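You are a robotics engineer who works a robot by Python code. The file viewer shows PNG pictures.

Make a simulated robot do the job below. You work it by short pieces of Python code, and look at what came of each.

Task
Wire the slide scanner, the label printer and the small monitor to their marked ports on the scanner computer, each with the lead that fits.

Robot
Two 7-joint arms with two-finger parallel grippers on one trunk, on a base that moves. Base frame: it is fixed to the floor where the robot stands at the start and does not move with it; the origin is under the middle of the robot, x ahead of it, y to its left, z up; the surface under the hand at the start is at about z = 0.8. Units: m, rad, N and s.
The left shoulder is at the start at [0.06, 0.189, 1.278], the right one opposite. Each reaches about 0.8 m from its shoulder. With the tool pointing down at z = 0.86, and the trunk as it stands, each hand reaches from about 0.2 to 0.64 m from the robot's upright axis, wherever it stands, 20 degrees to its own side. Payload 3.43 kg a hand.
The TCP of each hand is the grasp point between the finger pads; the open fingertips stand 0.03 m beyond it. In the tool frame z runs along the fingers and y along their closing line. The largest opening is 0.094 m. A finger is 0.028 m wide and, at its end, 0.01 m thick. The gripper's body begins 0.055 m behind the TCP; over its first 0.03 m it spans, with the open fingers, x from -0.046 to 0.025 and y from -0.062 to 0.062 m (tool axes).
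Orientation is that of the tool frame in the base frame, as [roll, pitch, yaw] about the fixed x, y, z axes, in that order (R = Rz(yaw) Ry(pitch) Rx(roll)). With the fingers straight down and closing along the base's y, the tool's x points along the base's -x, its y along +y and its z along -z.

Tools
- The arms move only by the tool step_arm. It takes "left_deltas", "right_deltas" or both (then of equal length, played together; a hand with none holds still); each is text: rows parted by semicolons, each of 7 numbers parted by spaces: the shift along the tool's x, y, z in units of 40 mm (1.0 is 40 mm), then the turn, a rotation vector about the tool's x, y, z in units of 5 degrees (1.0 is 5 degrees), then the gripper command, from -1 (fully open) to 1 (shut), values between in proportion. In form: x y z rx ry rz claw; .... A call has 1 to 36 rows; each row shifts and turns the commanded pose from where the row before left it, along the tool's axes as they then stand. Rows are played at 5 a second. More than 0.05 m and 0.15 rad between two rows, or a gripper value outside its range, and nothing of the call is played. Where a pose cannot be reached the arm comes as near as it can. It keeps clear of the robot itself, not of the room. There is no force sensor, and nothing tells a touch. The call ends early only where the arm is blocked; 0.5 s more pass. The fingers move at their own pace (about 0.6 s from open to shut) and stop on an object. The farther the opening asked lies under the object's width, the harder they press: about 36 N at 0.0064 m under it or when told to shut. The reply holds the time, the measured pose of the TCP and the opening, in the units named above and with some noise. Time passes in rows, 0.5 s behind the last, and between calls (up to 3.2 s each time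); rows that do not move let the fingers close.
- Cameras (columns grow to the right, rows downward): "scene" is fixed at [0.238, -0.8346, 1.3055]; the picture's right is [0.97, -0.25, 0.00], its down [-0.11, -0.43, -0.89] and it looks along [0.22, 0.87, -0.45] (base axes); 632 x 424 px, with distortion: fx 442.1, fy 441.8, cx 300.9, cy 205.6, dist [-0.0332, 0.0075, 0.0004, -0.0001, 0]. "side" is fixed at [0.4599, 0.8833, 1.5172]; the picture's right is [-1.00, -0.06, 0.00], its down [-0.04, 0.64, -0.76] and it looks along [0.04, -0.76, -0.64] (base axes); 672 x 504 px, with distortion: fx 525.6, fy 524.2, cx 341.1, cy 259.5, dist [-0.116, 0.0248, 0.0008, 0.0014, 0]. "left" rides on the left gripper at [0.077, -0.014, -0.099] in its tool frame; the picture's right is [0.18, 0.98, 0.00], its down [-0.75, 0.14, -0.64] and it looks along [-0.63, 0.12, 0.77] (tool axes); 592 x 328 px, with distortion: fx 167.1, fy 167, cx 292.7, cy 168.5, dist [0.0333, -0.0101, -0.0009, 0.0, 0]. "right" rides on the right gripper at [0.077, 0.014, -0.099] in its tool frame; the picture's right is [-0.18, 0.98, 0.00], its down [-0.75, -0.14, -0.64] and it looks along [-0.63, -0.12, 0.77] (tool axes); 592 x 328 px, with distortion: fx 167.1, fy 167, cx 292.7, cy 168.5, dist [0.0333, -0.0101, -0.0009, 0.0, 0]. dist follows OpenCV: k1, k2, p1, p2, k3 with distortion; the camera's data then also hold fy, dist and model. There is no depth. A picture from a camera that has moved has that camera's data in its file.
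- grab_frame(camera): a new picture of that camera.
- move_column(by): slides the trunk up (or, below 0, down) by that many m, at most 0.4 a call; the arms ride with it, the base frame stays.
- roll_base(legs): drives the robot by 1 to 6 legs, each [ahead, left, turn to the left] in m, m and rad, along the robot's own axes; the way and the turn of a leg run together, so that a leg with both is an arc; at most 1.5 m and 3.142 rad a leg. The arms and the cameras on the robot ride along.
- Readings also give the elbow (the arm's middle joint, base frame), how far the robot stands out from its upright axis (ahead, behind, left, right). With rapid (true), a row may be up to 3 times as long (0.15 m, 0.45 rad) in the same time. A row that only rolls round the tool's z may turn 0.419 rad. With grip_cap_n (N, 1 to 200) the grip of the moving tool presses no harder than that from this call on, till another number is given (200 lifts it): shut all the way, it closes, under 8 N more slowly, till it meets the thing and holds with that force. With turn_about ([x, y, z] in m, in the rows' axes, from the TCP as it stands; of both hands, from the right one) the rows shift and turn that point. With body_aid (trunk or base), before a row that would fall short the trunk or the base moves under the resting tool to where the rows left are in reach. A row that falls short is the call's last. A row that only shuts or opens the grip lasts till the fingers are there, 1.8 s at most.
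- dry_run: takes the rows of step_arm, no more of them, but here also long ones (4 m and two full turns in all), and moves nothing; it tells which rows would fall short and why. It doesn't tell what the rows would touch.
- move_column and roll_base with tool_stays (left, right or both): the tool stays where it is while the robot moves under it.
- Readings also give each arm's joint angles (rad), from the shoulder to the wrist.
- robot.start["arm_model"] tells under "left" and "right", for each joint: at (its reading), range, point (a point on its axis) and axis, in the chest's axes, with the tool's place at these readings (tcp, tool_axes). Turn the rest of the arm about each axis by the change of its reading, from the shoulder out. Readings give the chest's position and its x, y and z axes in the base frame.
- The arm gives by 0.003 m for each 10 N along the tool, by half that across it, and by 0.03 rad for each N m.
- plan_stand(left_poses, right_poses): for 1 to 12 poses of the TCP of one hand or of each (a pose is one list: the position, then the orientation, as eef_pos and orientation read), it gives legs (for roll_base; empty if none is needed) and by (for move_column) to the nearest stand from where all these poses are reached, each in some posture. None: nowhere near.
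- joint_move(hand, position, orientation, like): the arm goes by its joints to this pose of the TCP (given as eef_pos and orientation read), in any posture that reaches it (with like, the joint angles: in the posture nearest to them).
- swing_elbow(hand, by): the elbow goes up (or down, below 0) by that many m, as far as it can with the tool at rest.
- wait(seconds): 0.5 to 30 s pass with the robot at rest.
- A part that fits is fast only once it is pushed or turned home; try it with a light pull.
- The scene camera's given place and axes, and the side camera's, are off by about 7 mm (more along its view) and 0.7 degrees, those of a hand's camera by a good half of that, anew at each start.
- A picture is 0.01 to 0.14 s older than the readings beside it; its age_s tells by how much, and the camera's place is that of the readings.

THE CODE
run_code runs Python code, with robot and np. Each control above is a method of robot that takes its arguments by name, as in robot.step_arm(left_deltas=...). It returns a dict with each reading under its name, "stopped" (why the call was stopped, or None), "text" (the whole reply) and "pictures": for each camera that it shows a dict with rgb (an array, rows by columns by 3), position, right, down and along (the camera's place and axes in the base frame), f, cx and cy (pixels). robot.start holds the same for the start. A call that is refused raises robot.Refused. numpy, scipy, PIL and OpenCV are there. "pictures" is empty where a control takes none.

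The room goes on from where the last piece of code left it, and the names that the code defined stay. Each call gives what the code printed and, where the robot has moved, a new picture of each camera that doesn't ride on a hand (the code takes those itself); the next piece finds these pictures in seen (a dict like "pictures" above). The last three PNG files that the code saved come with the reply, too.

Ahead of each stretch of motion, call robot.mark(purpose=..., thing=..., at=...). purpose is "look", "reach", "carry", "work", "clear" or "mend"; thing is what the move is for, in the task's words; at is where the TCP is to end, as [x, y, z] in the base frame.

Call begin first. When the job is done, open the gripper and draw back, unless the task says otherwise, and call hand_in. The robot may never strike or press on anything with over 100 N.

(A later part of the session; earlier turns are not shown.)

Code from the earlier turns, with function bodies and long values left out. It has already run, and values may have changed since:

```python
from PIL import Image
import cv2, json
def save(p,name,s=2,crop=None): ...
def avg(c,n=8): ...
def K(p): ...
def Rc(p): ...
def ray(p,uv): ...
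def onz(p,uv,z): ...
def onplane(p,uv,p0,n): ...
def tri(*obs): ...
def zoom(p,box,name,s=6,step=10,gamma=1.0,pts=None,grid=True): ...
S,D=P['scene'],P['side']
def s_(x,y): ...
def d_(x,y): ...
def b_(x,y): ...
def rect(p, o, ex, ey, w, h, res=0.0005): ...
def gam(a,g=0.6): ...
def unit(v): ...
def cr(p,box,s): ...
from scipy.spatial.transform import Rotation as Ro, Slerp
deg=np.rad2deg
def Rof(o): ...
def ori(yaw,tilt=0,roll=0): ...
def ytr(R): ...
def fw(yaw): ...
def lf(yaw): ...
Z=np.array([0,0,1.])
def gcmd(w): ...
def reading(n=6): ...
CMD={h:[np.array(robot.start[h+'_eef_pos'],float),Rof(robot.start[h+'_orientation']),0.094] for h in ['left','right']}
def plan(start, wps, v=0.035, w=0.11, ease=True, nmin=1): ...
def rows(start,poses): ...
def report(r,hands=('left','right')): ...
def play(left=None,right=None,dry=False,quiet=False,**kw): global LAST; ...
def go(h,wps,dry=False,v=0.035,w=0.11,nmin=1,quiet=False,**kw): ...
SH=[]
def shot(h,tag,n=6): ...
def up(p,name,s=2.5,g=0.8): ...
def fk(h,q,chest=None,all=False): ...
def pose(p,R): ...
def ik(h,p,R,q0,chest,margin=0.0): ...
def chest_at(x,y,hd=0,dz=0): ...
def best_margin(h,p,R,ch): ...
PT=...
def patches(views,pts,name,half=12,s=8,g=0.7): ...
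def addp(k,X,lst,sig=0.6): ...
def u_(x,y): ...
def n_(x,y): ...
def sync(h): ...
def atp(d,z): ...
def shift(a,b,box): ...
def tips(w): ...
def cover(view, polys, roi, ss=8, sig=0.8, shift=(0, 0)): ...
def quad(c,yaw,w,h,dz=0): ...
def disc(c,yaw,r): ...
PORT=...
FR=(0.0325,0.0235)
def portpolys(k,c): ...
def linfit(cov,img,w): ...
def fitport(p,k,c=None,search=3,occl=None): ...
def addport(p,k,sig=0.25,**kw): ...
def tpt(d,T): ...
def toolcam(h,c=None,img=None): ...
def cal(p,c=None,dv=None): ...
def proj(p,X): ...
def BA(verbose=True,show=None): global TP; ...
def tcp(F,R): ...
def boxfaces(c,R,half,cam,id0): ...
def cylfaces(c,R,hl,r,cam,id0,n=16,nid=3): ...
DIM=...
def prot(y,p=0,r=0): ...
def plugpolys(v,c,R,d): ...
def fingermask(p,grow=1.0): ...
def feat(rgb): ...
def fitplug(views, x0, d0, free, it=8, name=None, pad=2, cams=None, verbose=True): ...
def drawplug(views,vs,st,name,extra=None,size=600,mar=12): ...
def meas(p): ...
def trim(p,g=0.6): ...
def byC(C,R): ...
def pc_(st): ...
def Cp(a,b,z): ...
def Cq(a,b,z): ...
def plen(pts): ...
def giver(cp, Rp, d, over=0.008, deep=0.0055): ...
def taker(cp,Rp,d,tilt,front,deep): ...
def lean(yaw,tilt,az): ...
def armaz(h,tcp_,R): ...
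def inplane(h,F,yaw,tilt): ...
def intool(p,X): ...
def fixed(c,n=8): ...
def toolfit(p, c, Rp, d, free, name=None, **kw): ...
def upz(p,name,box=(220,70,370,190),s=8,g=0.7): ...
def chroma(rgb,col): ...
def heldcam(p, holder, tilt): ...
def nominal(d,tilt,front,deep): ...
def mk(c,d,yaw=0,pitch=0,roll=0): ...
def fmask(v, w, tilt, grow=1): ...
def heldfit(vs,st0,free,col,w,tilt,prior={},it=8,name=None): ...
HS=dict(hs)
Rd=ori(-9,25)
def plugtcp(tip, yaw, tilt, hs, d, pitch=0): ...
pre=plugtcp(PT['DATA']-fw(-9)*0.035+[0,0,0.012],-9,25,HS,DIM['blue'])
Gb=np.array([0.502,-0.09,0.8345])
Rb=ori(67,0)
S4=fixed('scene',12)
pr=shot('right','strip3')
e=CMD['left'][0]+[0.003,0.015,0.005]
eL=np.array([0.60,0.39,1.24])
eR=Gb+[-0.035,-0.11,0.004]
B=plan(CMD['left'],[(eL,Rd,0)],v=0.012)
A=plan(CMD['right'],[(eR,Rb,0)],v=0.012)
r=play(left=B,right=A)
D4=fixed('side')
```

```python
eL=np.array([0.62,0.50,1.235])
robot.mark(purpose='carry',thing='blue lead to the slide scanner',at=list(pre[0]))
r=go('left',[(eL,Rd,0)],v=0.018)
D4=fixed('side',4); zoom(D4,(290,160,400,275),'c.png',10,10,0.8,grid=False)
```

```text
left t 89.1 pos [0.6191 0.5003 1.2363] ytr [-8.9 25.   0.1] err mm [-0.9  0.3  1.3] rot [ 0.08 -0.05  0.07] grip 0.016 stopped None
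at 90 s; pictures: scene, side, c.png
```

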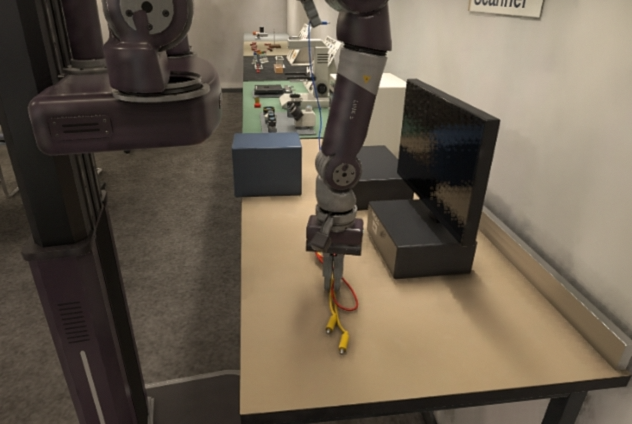

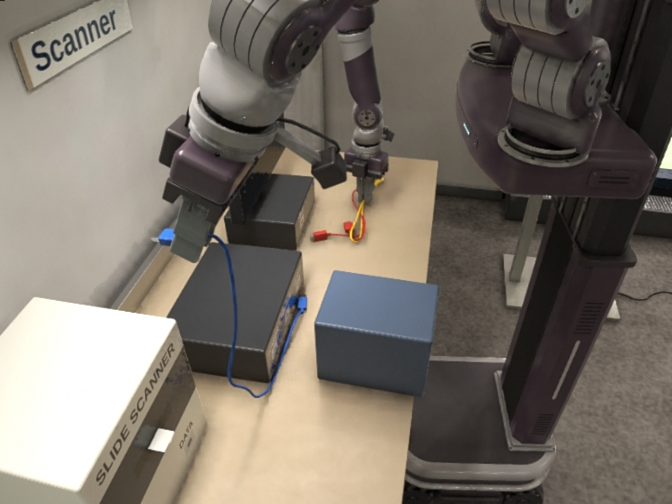

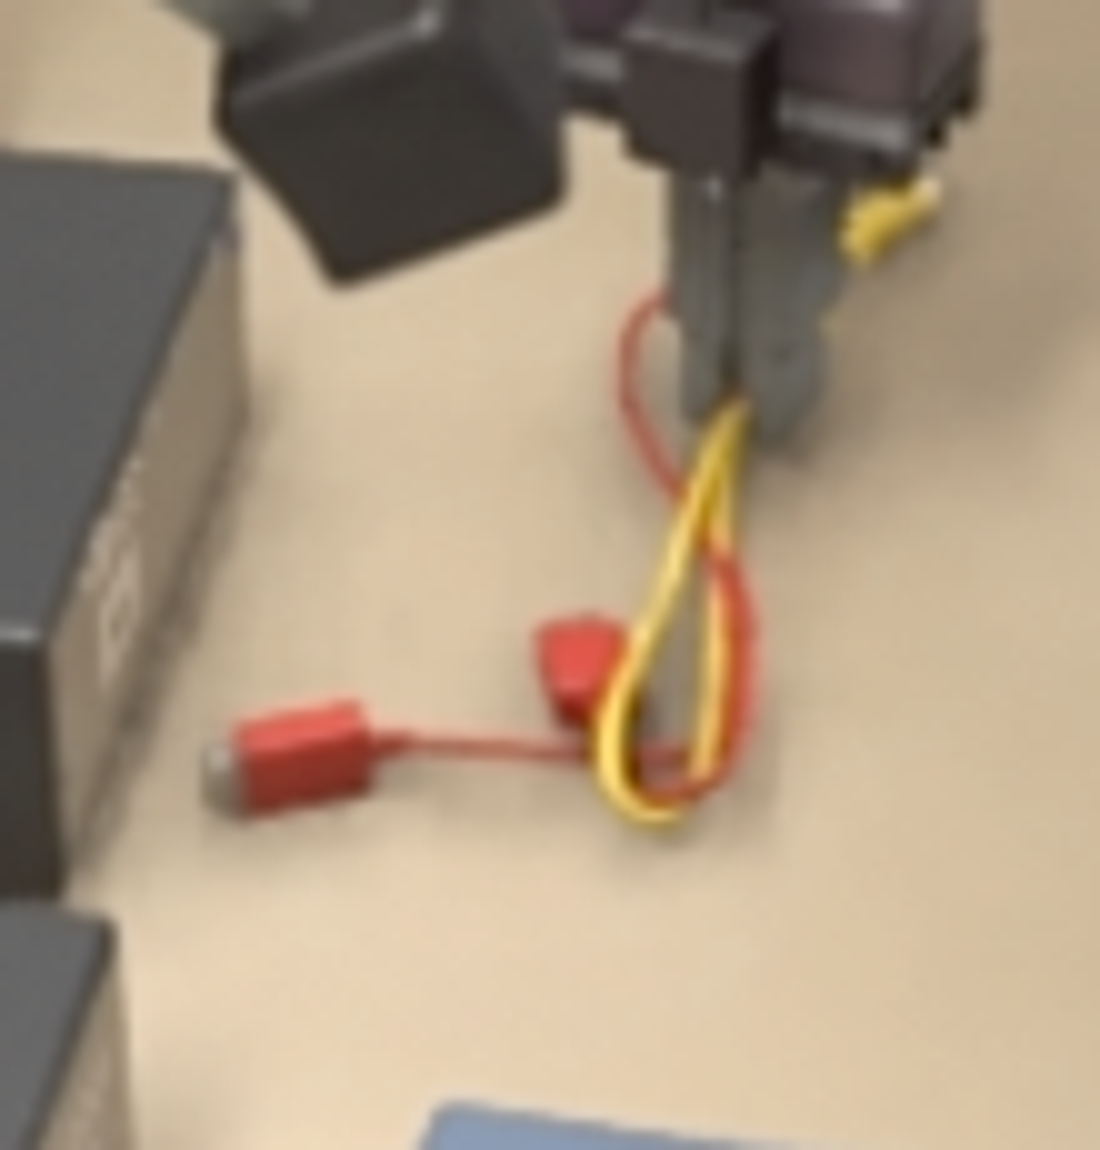

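```python
p0=CMD['right'][0]; e=np.array([0.465,-0.16,0.97])
robot.mark(purpose='clear',thing='yellow and red leads',at=list(e))
A=[[p0,Rb,0.035]]+plan([p0,Rb,0.035],[(p0+[0,0,0.045],Rb,0.04),(e,ori(67,12),0.06)],v=0.025)
r=play(right=A,grip_cap_n=200); pr=shot('right','heap4'); up(pr,'a.png')
D4=fixed('side'); zoom(D4,(220,270,340,410),'c.png',8,10,0.7,grid=True)
S4=fixed('scene'); zoom(S4,(280,160,400,370),'b.png',6,10,0.7,grid=True)
```

```text
right t 92.7 pos [ 0.4639 -0.1607  0.9681] ytr [67.1 12.   0. ] err mm [-1.1 -0.7 -1.9] rot [-0.01  0.04  0.08] grip 0.0602 stopped None
at 93 s; pictures: scene, side, a.png, c.png, b.png
```

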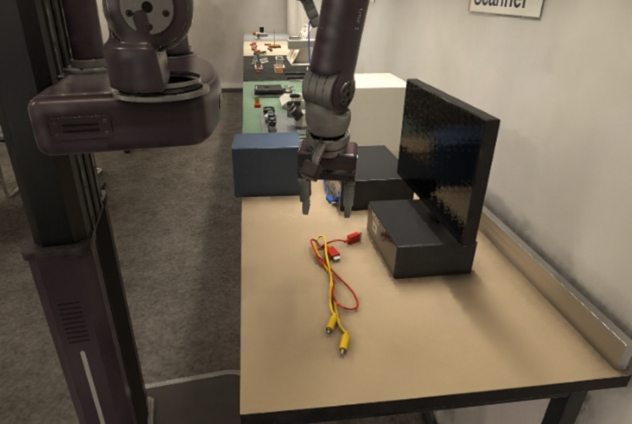

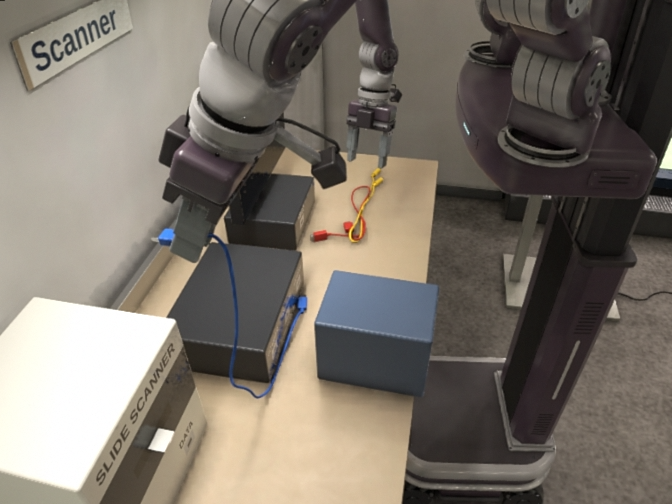

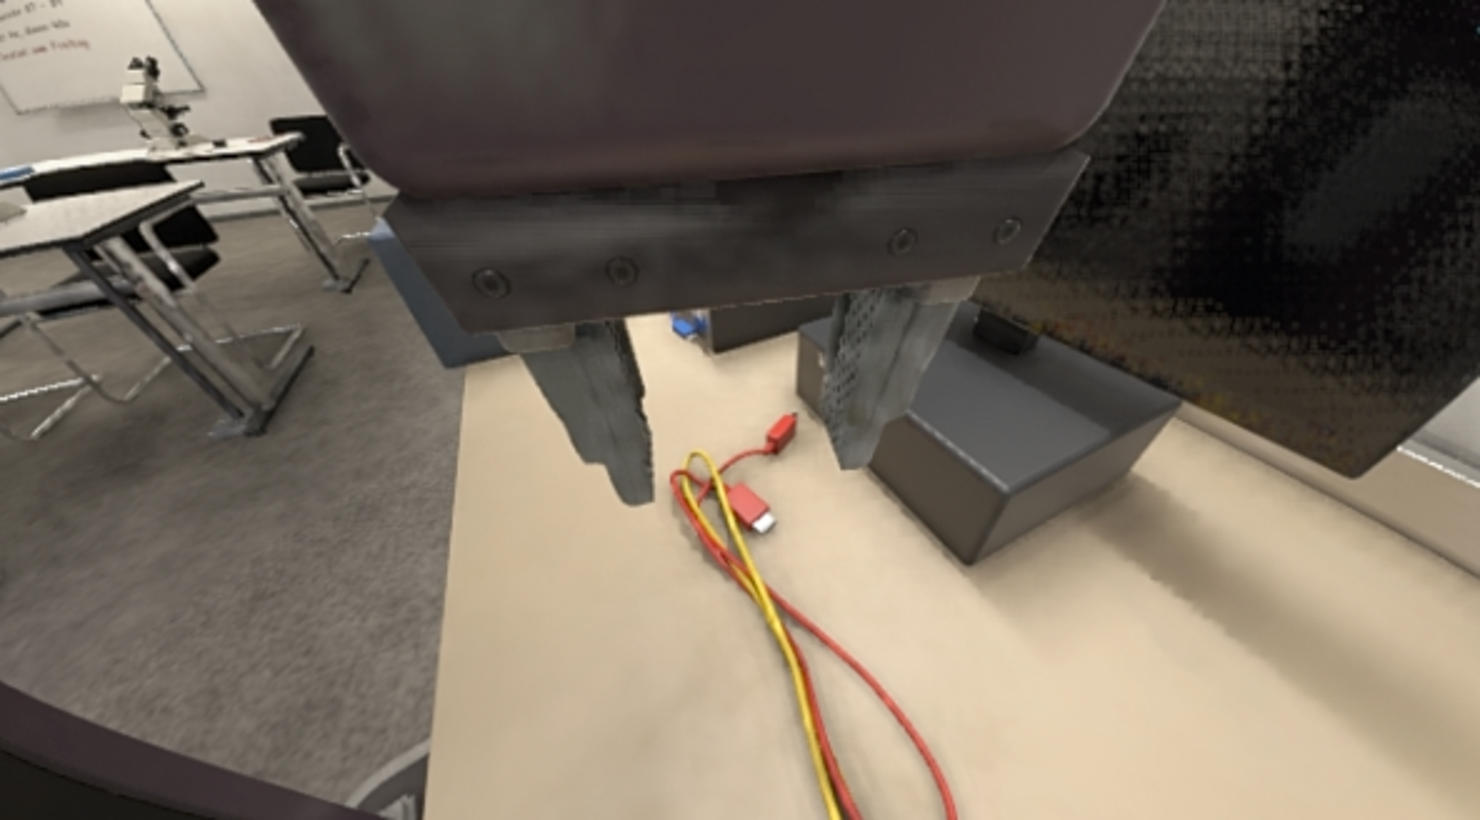

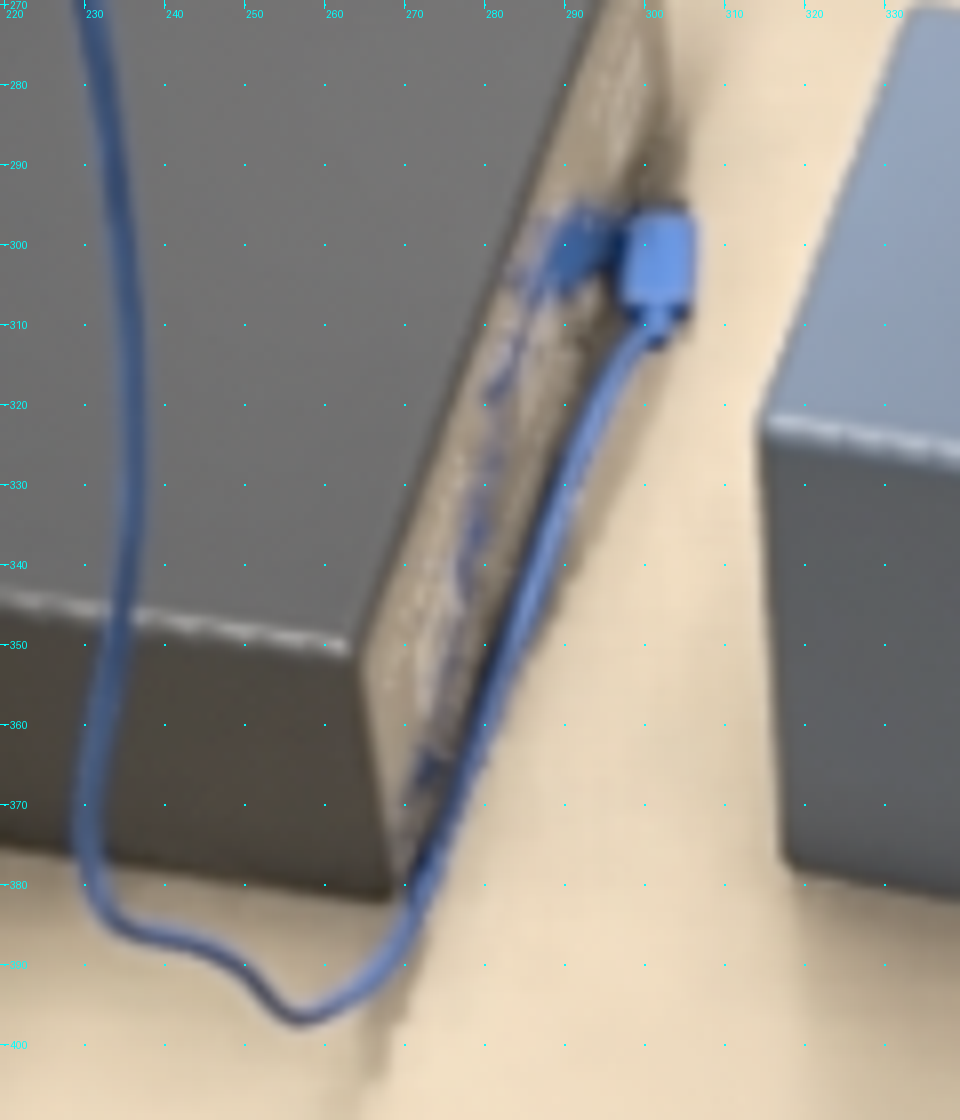

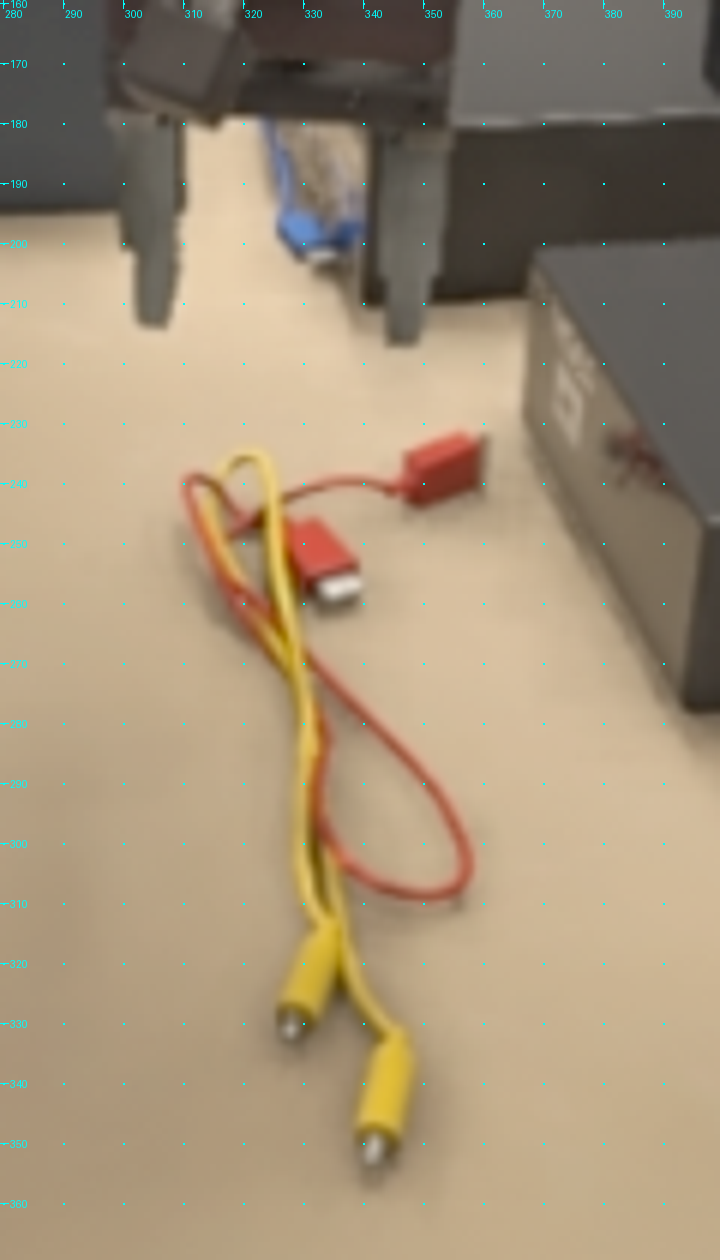

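```python
pl_=shot('left','aftertug'); trim(pl_,0.5)
h3=[q for q in SH if q['tag']=='ho3' and q['hand']=='left'][0]
def crop_up(p,box,s=14,g=0.7): return np.array(Image.fromarray(gam(p['rgb'],g)).crop(box).resize(((box[2]-box[0])*s,(box[3]-box[1])*s),Image.BICUBIC))[::-1,::-1]
Image.fromarray(np.hstack([crop_up(h3,(270,125,315,185)),crop_up(pl_,(270,125,315,185))])).save('a.png')
vs_=heldcam(D4,pl_,25); vl=heldcam(pl_,pl_,25); M=ori(0,25); w=0.016
fing=[(20,np.array([(x,w/2+y,z) for x,y,z in [(-0.0137,0.01,0.03),(0.0137,0.01,0.03),(0.0137,0.01,0.008),(-0.0137,0.01,0.008)]])@M.T)]
drawplug([vl,vs_],[vl,vs_],HS,'b.png',extra=fing,size=750,mar=8)
```

```text
at 93 s; pictures: a.png, b.png
```

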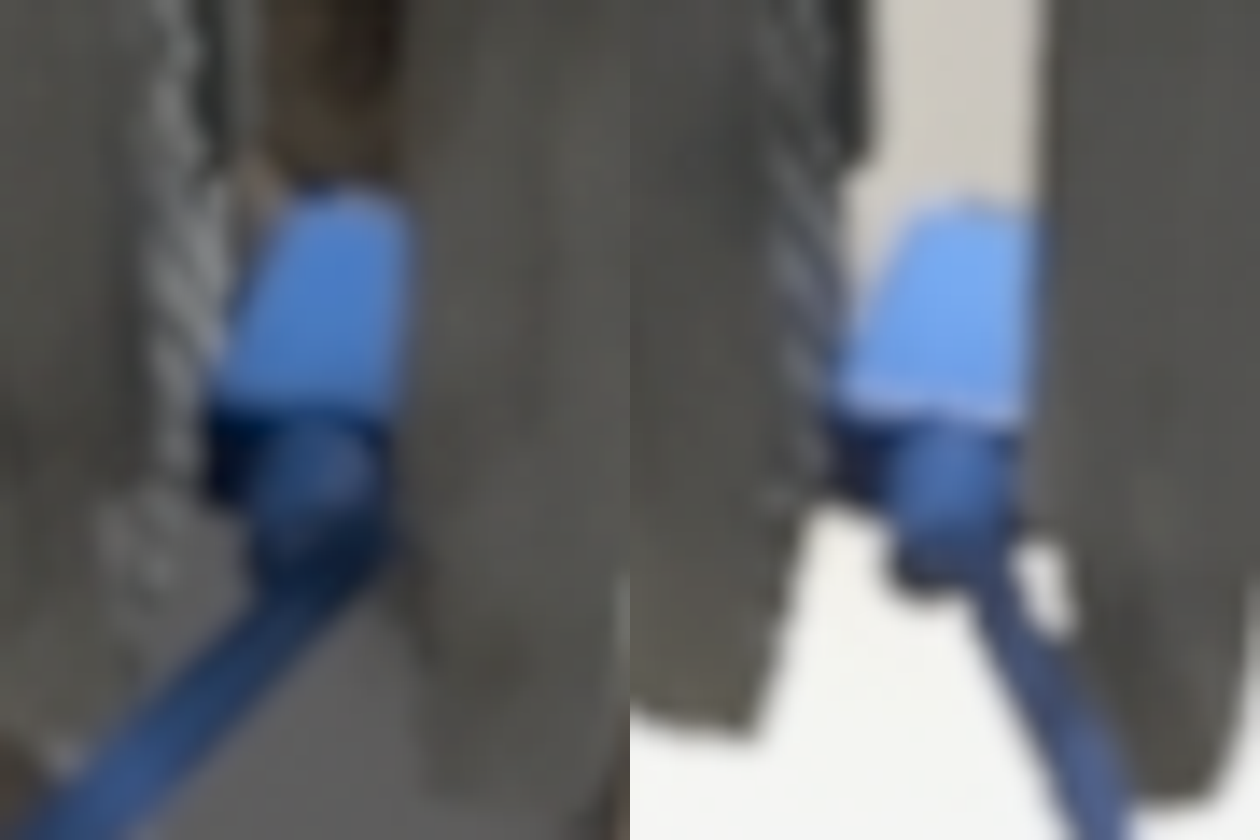

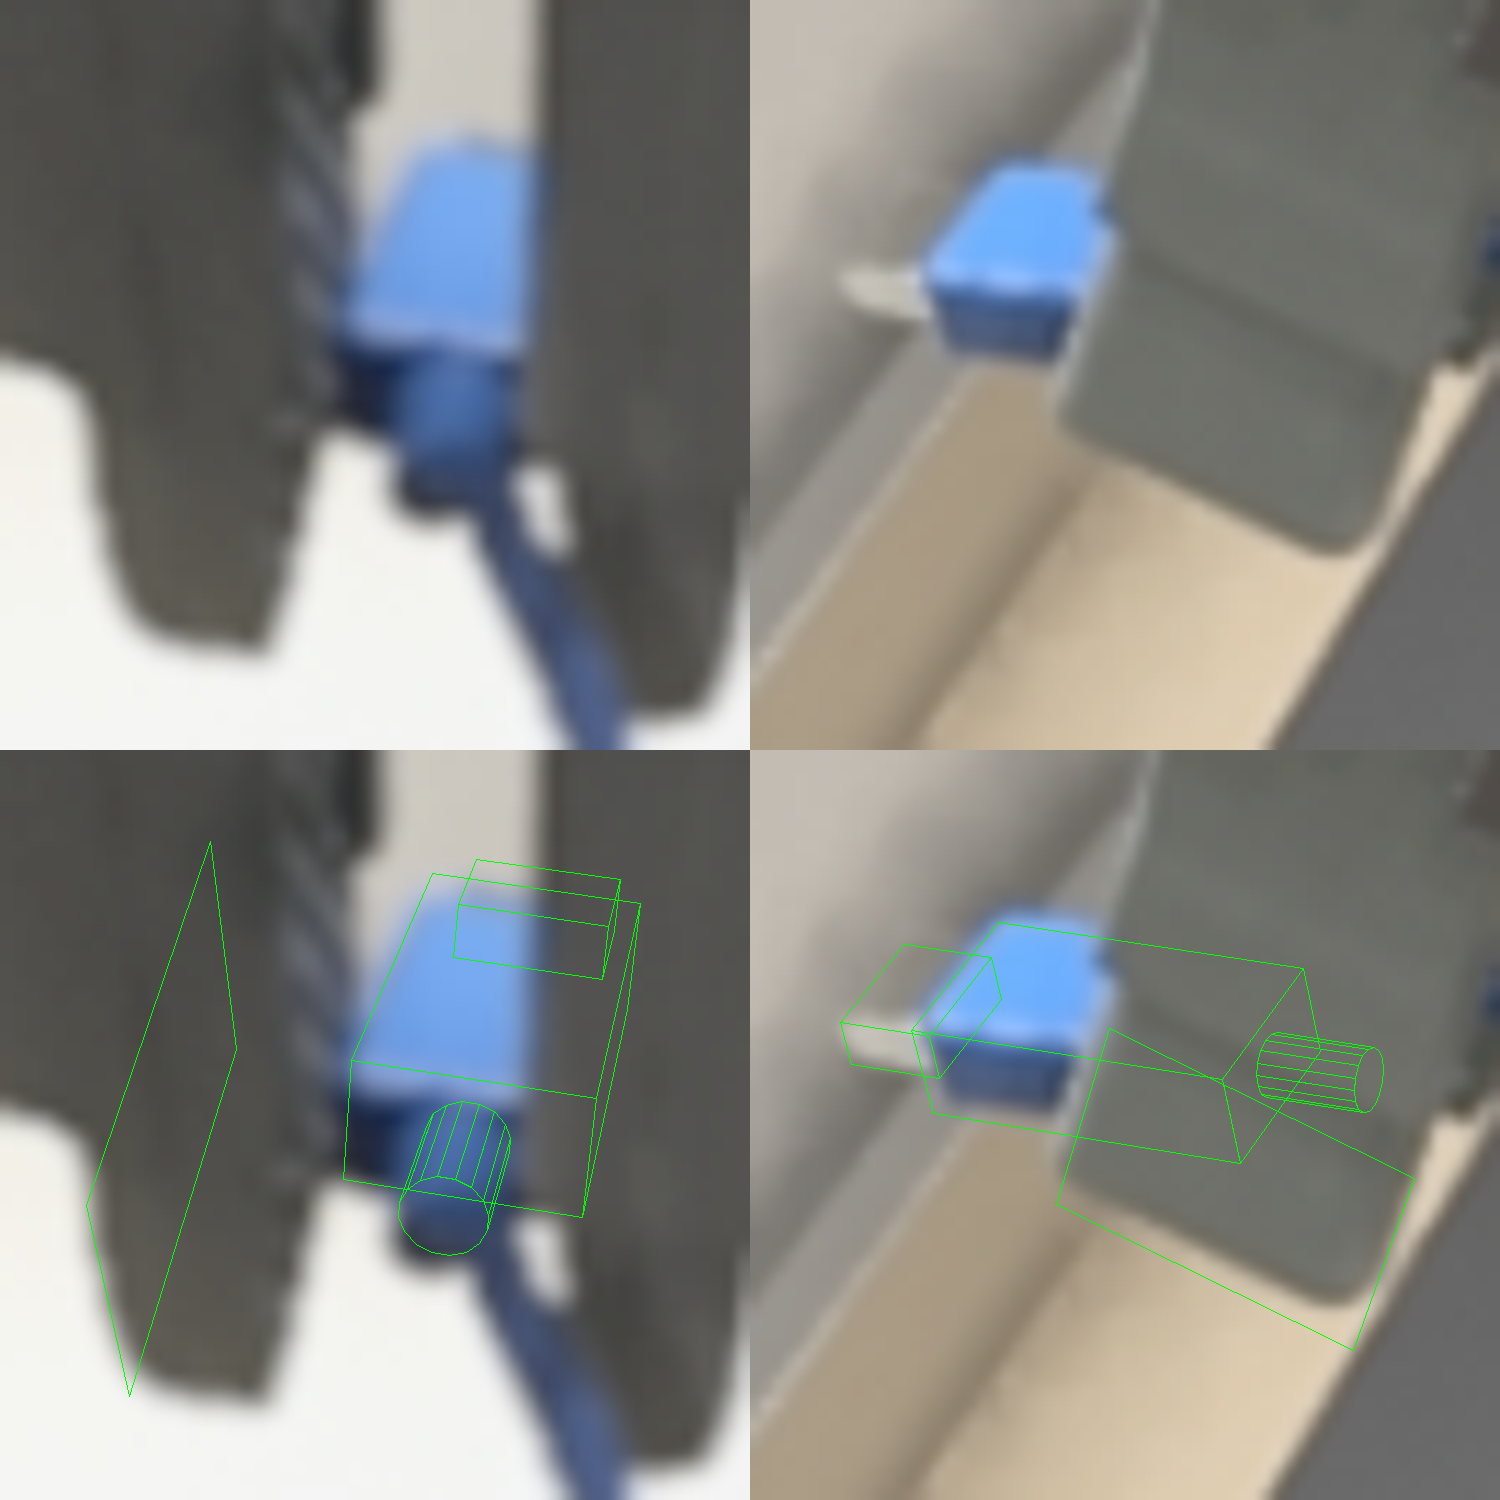

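```python
HS.update(z=-0.0188,pitch=0.5)
s1_=[q for q in SH if q['tag']=='strip1' and q['hand']=='left'][0]
addp('sc1',[0.70,0.44,1.05],[(s1_,u_(668,647)),(D,b_(581,95)),(S,n_(857,222))],0.7)
addp('sc2',[0.74,0.70,1.05],[(s1_,u_(389,597)),(D,b_(92,962)),(S,n_(823,186)),(SH[4],u_(31,185))],0.7)
BA(show=['sc1','sc2','DATA','c1','c2','m1','m2'])
for a,b in [('sc1','sc2'),('c1','c2'),('m1','m2')]: d=PT[b]-PT[a]; print(a,deg(np.arctan2(-d[0],d[1])))
d=PT['sc2']-PT['sc1']; YD=deg(np.arctan2(-d[0],d[1])); PORT['DATA']['yaw']=YD
w1=plugtcp(PT['DATA']-fw(YD)*0.03+[0,0,0.055],YD,25,HS,DIM['blue'])
B=plan(CMD['left'],[((0.615,0.51,1.05),Rd,0),(*w1,0)],v=0.03)
w2=plugtcp(PT['DATA']+fw(YD)*0.009,YD,25,HS,DIM['blue'])
r=play(left=B+plan(B[-1],[(*w2,0)]),dry=True)
if 'every row' in r['text'] and abs(YD+9)<3:
    robot.mark(purpose='carry',thing='blue lead to the slide scanner',at=list(w1[0]))
    r=play(left=B); print(r['left_joint angles']); pl_=shot('left','data1'); upz(pl_,'a.png',box=(220,60,370,200))
```

```text
scene [6.9 3.7 6.9] [ 0.55  0.   -0.41] sd [3.2 3.1 2.8] [0.17 0.18 0.22]
side [-1.5 -2.7 -2.3] [ 0.36 -0.26  0.08] sd [2.7 2.4 2.7] [0.13 0.14 0.15]
left [ 0.3 -0.1  2.8] [-0.05  0.12  0.05] sd [0.2 0.6 0.8] [0.1  0.08 0.07]
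right [-1.7 -0.8 -1.3] [ 0.51  0.14 -0.12] sd [0.2 0.6 0.9] [0.14 0.08 0.08]
TP [ 0.0251  0.0211  0.0384 -0.0651  0.0132  0.0009  0.0297]
DATA [0.7082 0.4937 0.8398] [1.1 1.  1.1]
c1 [0.5872 0.0999 0.8845] [0.9 0.7 1. ]
c2 [0.6168 0.3517 0.8848] [1.3 1.2 1.9]
m1 [ 0.5944 -0.1985  0.8733] [1.2 0.9 1.1]
m2 [ 0.616  -0.0052  0.874 ] [1.  0.8 1. ]
sc1 [0.7014 0.4346 1.0383] [1.7 1.3 2.1]
sc2 [0.7328 0.6706 1.0375] [1.4 1.6 1.2]
right [[-0.2, 0.7], [0.2, -0.1], [0.1, -0.2], [-0.3, -0.2], [0.3, 0.1], [0.1, 0.5], [0.1, 0.1], [0.1, -0.0]]
left [[-0.2, 0.2], [0.1, 0.2], [0.3, -0.2], [-0.2, -0.1], [0.2, -0.4], [0.1, 0.3], [-0.3, -0.1], [0.3, -0.7]]
sc1 -7.585011580307797
c1 -6.7180639333263406
m1 -6.390045604658358
every row is in reach
left t 95.8 pos [0.6285 0.5039 0.913 ] ytr [-7.5 24.5 -0.2] err mm [ 0.8 -0.7 -0.9] rot [-0.18  0.06 -0.23] grip 0.016 stopped None
[0.773, 1.25, 0.124, 1.306, 1.072, 0.382, -1.897]
at 96 s; pictures: scene, side, a.png
```

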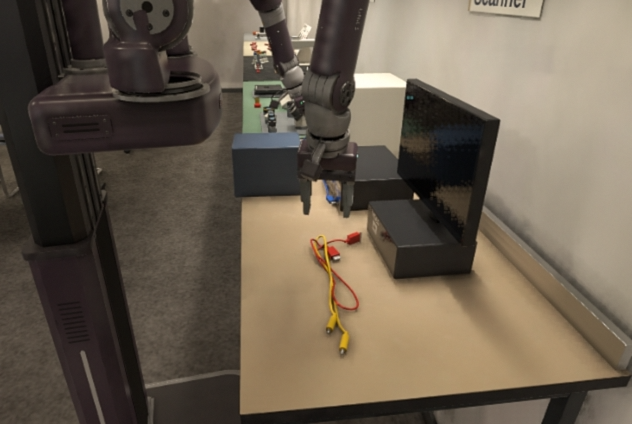

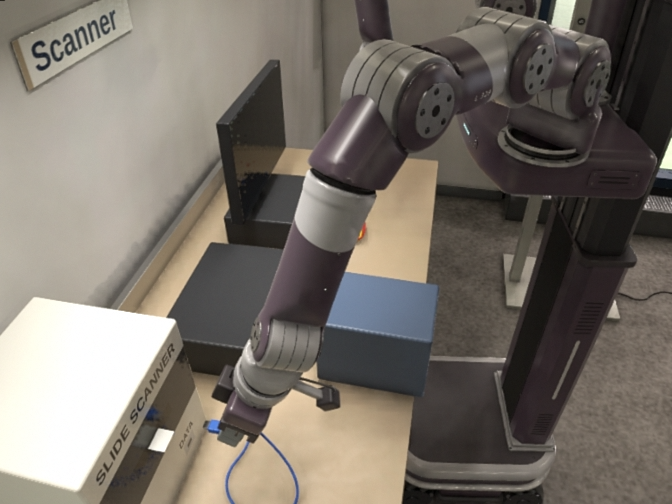

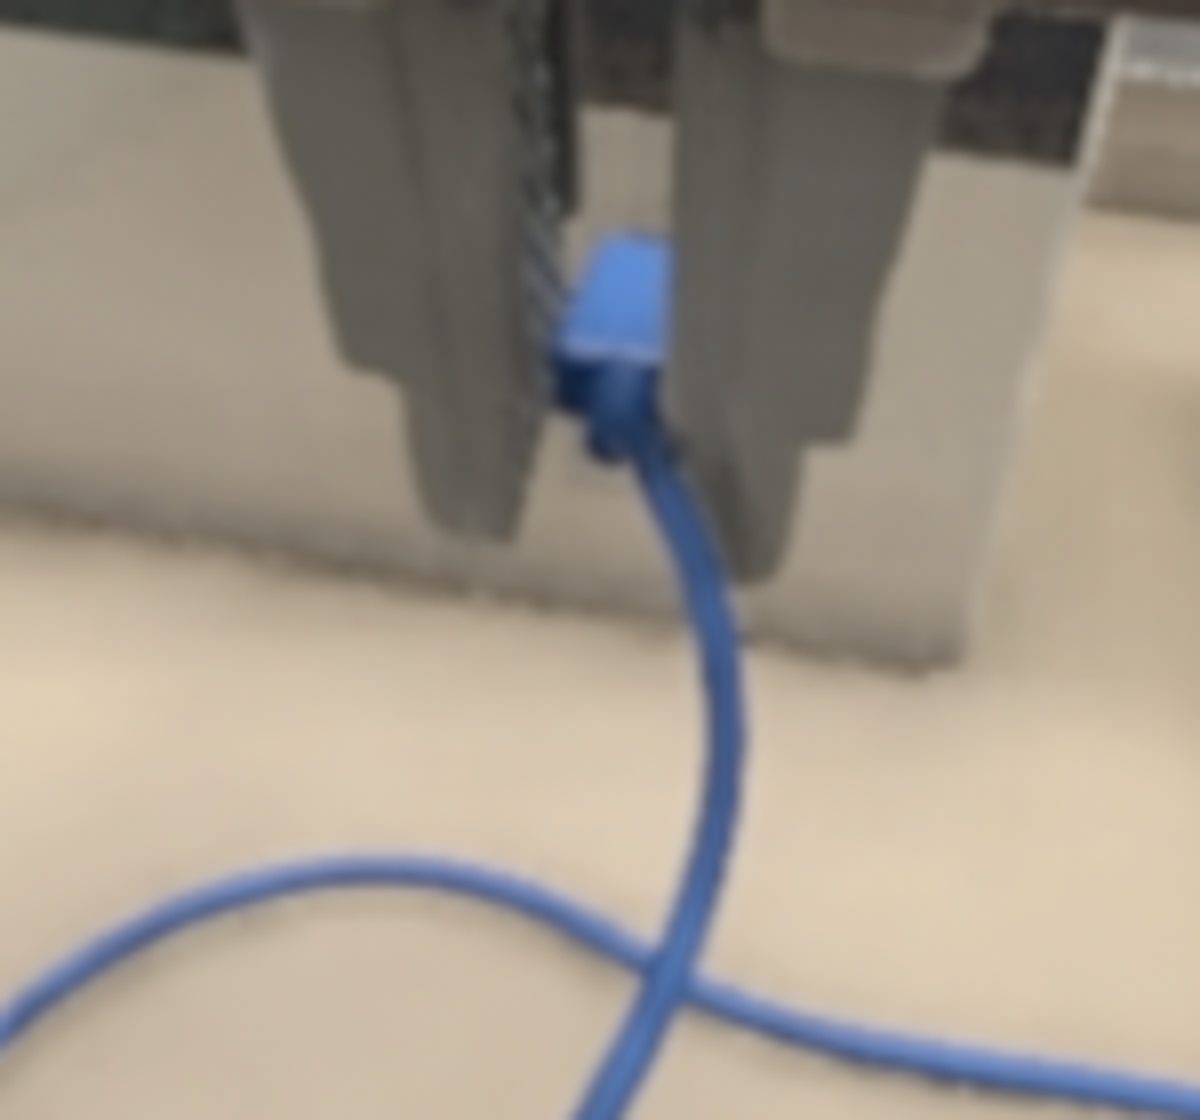

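```python
trim(pl_,0.5)
def predict(h,pose_,X):
    return proj(toolcam(h),(np.atleast_2d(X)-pose_[0])@pose_[1])
for a,b,c in [(0.03,0,0),(0.03,-0.005,-0.002),(0.03,-0.006,-0.005),(0.02,-0.005,-0.005),(0.008,0,0)]:
    w=plugtcp(PT['DATA']-fw(YD)*a+lf(YD)*b+Z*c,YD,25,HS,DIM['blue']); print(a,b,c,predict('left',w,quad(PT['DATA'],YD,0.0132,0.0057)).round(1).tolist())
print('now',proj(cal(pl_),PT['DATA']))
w=plugtcp(PT['DATA']-fw(YD)*0.028+lf(YD)*-0.006+Z*-0.003,YD,25,HS,DIM['blue'])
robot.mark(purpose='carry',thing='blue lead to the slide scanner',at=list(w[0]))
r=go('left',[(*w,0)],v=0.015); pl_=shot('left','data2',10); print(trim(pl_,0.5))
zoom(pl_,(265,135,320,195),'a.png',16,10,0.8,pts=proj(cal(pl_),quad(PT['DATA'],YD,0.0132,0.0057)))
D4=fixed('side'); zoom(D4,(160,405,250,490),'c.png',10,10,0.8,pts=proj(cal(D4),[PT['DATA'],PT['DATA']-fw(YD)*0.028+lf(YD)*-0.006+Z*-0.003]))
```

```text
0.03 0 0 [[286.6, 182.3], [275.9, 180.9], [276.4, 176.6], [287.0, 178.0]]
0.03 -0.005 -0.002 [[290.5, 184.4], [279.8, 183.0], [280.3, 178.6], [290.9, 180.1]]
0.03 -0.006 -0.005 [[291.1, 186.8], [280.3, 185.4], [280.8, 181.0], [291.5, 182.4]]
0.02 -0.005 -0.005 [[291.7, 184.0], [280.4, 182.5], [280.9, 177.9], [292.1, 179.4]]
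0.008 0 0 [[289.5, 175.5], [277.6, 173.8], [278.2, 169.1], [289.9, 170.8]]
now [286.8364 142.3197]
left t 97.3 pos [0.6288 0.4989 0.8555] ytr [-6.9 24.4  0.2] err mm [-0.1  0.5 -0.4] rot [0.19 0.07 0.4 ] grip 0.016 stopped None
[-0.0005 -0.0001 -0.0013]
at 97 s; pictures: scene, side, a.png, c.png
```

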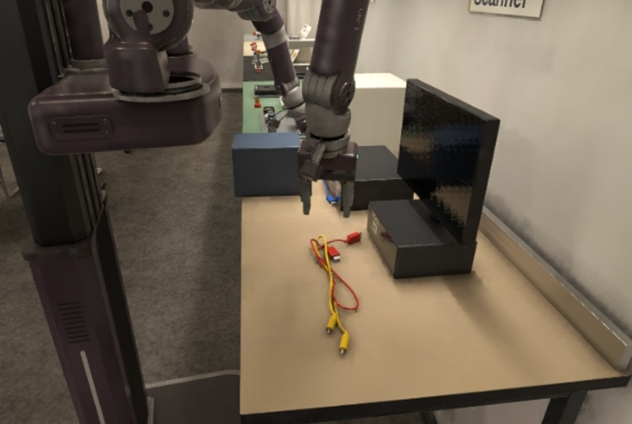

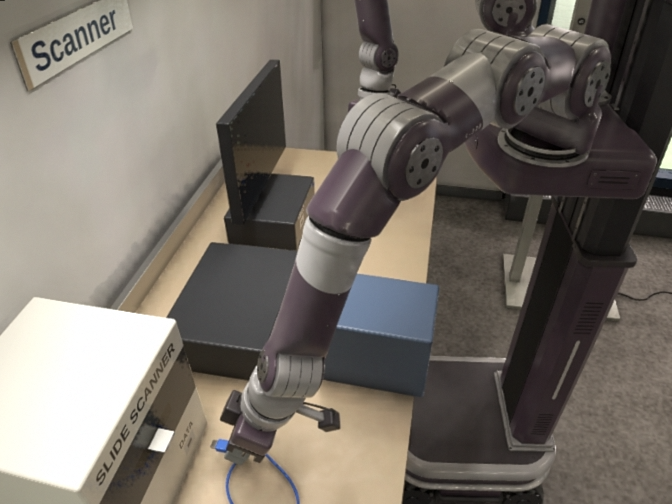

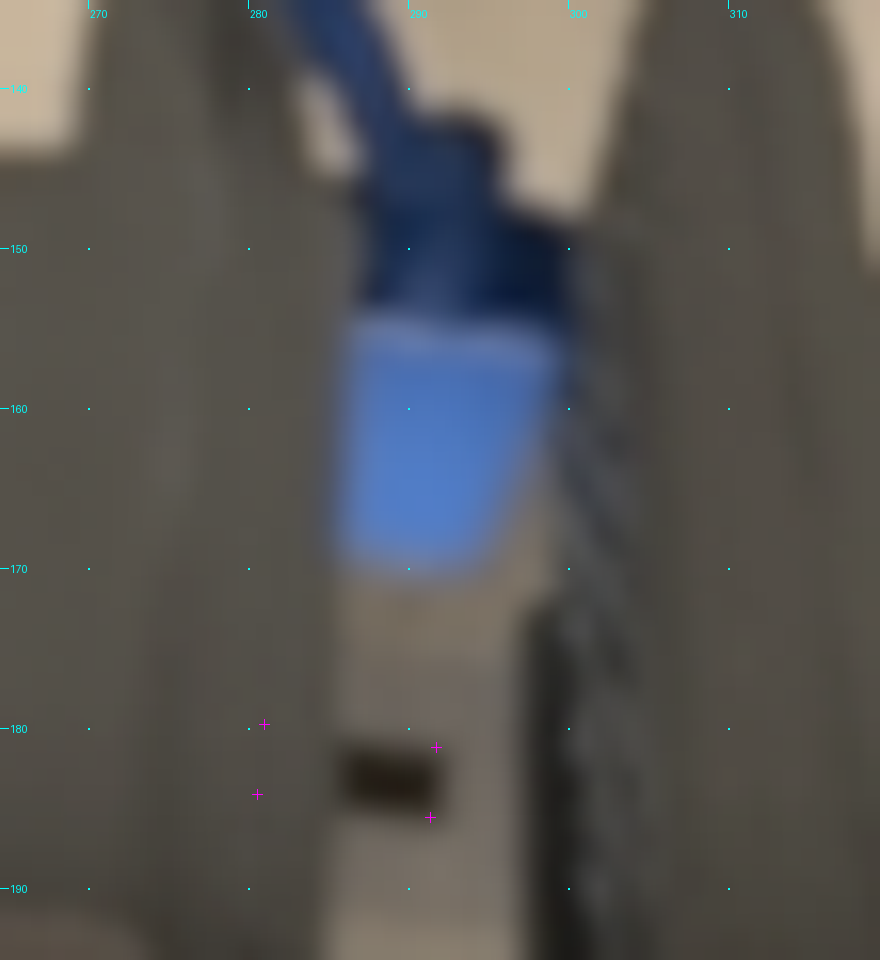

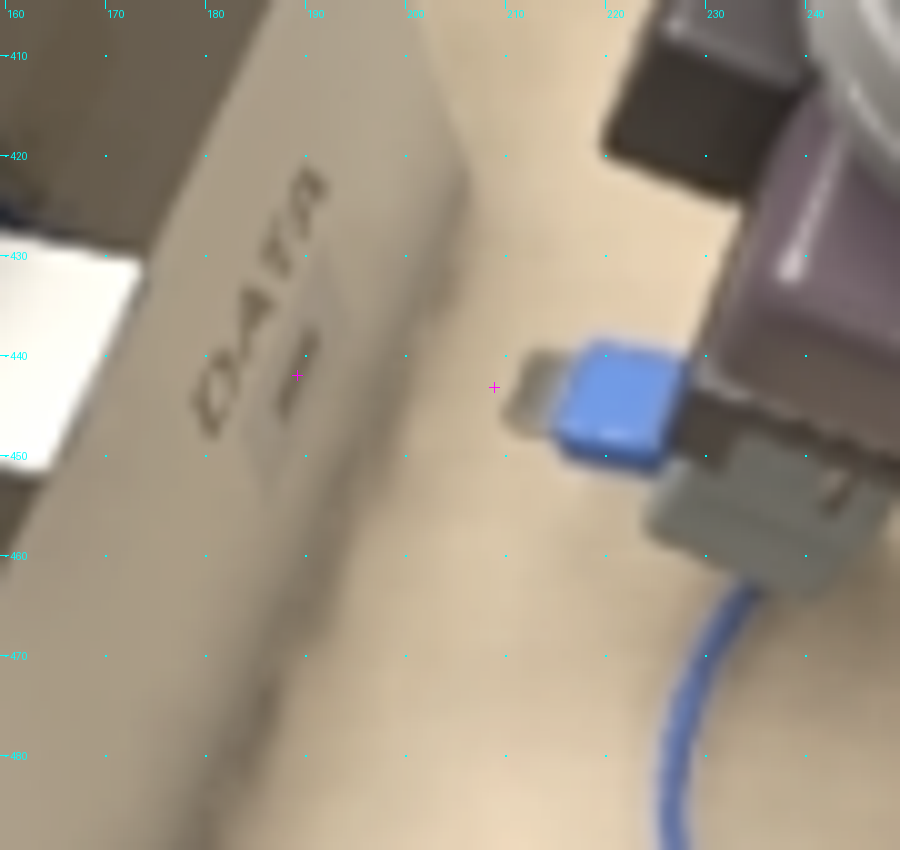

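```python
def tocmd(p,pose_):
    # map a wished actual pose to a command, by the offset seen at picture p
    h=p['hand']; dR=CMD[h][1]@p['R'].T
    return CMD[h][0]+dR@(pose_[0]-meas(p)), dR@pose_[1]
def occ(p,strip=None):
    m=fingermask(p,grow=0); a=p['rgb'].astype(float)
    sat=(a.max(2)-a.min(2))/(a.sum(2)/3+10); m=np.maximum(m,(sat>0.45))
    return cv2.dilate(m.astype(np.uint8),np.ones((3,3),np.uint8),iterations=2).astype(float)
pl_.pop('dv',None)
m=np.ones((328,592)); m[172:196,287:297]=0
PORT['DATA']['h']=PORT['SCANNER']['h']=(0.013,0.0055)
o=fitport(pl_,'DATA',search=1,occl=m); print(o)
Pobs=onplane(cal(pl_),o[0],PT['DATA'],fw(YD)); print(Pobs,Pobs-PT['DATA'])
w=tocmd(pl_,plugtcp(Pobs-fw(YD)*0.010,YD,25,HS,DIM['blue']))
robot.mark(purpose='carry',thing='blue lead to the slide scanner',at=list(w[0]))
r=go('left',[(*w,0)],v=0.007); pl_=shot('left','data3',10)
tipw=lambda p,hs,d,tilt: meas(p)+p['R']@ori(0,tilt).T@(pc_(hs)+prot(hs['yaw'],hs['pitch'],0)[:,0]*(d['L']/2+d['l']))
print('tip-port',(tipw(pl_,HS,DIM['blue'],25)-Pobs)@np.array([fw(YD),lf(YD),Z]).T*1000)
zoom(pl_,(265,135,320,195),'a.png',16,10,0.8,pts=predict('left',plugtcp(Pobs-fw(YD)*0.010,YD,25,HS,DIM['blue']),np.vstack([quad(Pobs,YD,0.013,0.0055),quad(Pobs,YD,*FR)])))
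D4=fixed('side'); zoom(D4,(160,405,250,490),'c.png',10,10,0.8,pts=proj(cal(D4),[PT['DATA'],PT['DATA']-fw(YD)*0.010]))
```

```text
(array([286.953, 182.904]), array([0.7318, 0.2345]), np.float64(0.065139577640214))
[0.7083 0.4946 0.84  ] [0.0001 0.0009 0.0002]
left t 98.8 pos [0.6488 0.5019 0.8614] ytr [-7.5 24.8 -0.1] err mm [ 0.8 -1.   1.7] rot [-0.02 -0.2   0.02] grip 0.016 stopped None
tip-port [-8.4298 -0.7594  2.409 ]
at 99 s; pictures: scene, side, a.png, c.png
```

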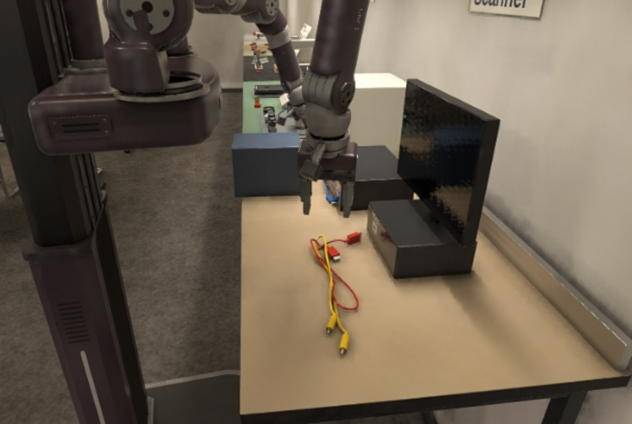

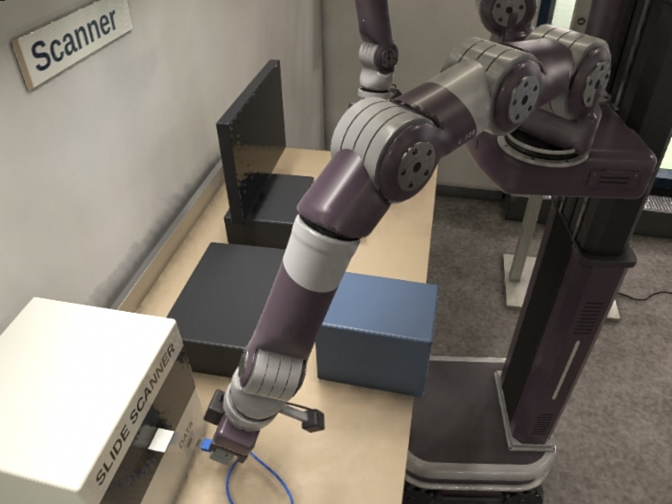

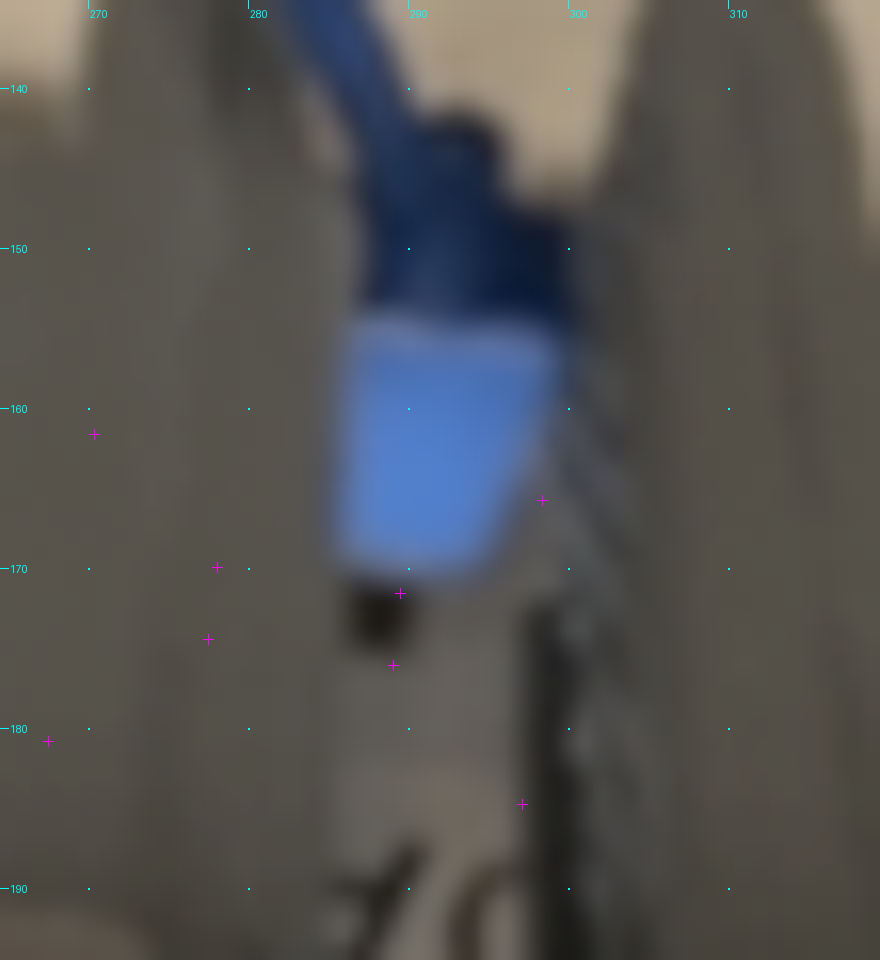

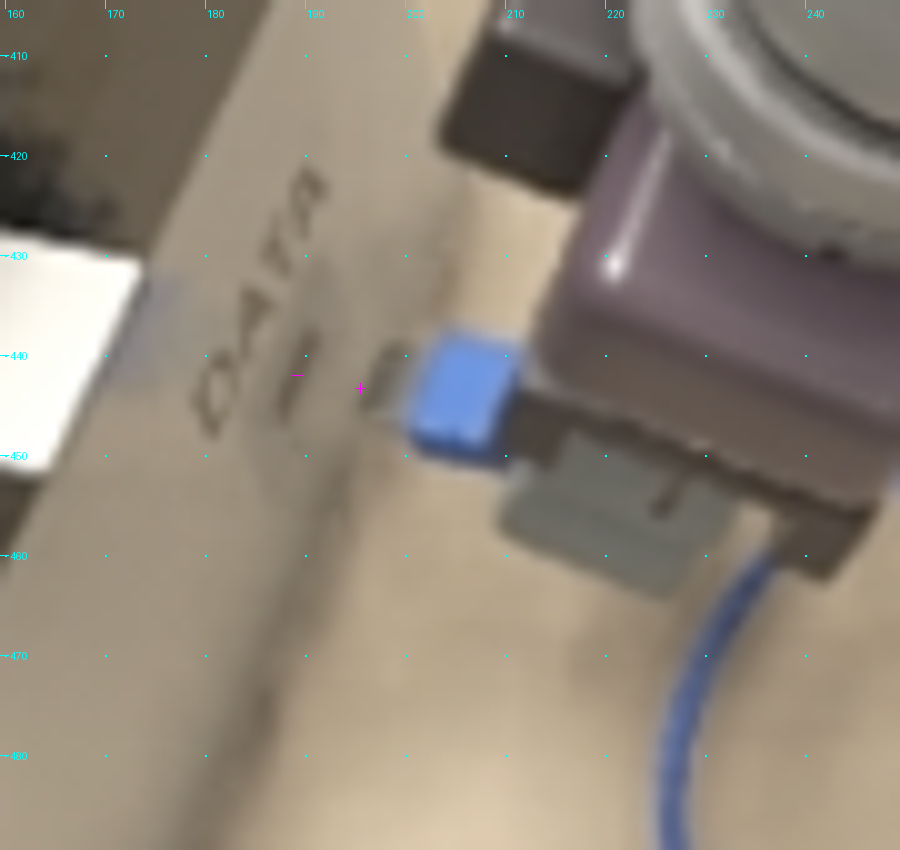

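```python
Pc,Rc_,_=CMD['left']; P0i=Pc+lf(YD)*0.001-Z*0.0012; Ri=Rc_.copy()
def feed(h,P0,R,f,ds,w=0.0,**kw):
    return play(**{h:[[P0+f*d,R,w] for d in ds]},quiet=True,**kw)
def give(p,yaw): return ((meas(p)-CMD[p['hand']][0])@np.array([fw(yaw),lf(yaw),Z]).T*1000).round(1), deg(Ro.from_matrix(p['R']@CMD[p['hand']][1].T).as_rotvec()@np.array([fw(yaw),lf(yaw),Z]).T).round(2)
robot.mark(purpose='work',thing="blue plug into the slide scanner's port",at=list(P0i+fw(YD)*0.021))
r=feed('left',P0i,Ri,fw(YD),[0.003,0.006,0.008,0.010,0.012,0.0135,0.015])
pl_=shot('left','data4'); print(give(pl_,YD))
zoom(pl_,(265,135,320,195),'a.png',16,10,0.8)
D5=fixed('side'); zoom(D5,(160,405,250,490),'c.png',10,10,0.8); print(shift(D4,D5,(140,420,178,458)))
```

```text
(array([-1.6, -0.9,  1.3]), array([-0.15,  0.08, -0.1 ]))
(array([-0.0036,  0.0143]), 0.9953567820803821)
at 100 s; pictures: scene, side, a.png, c.png
```

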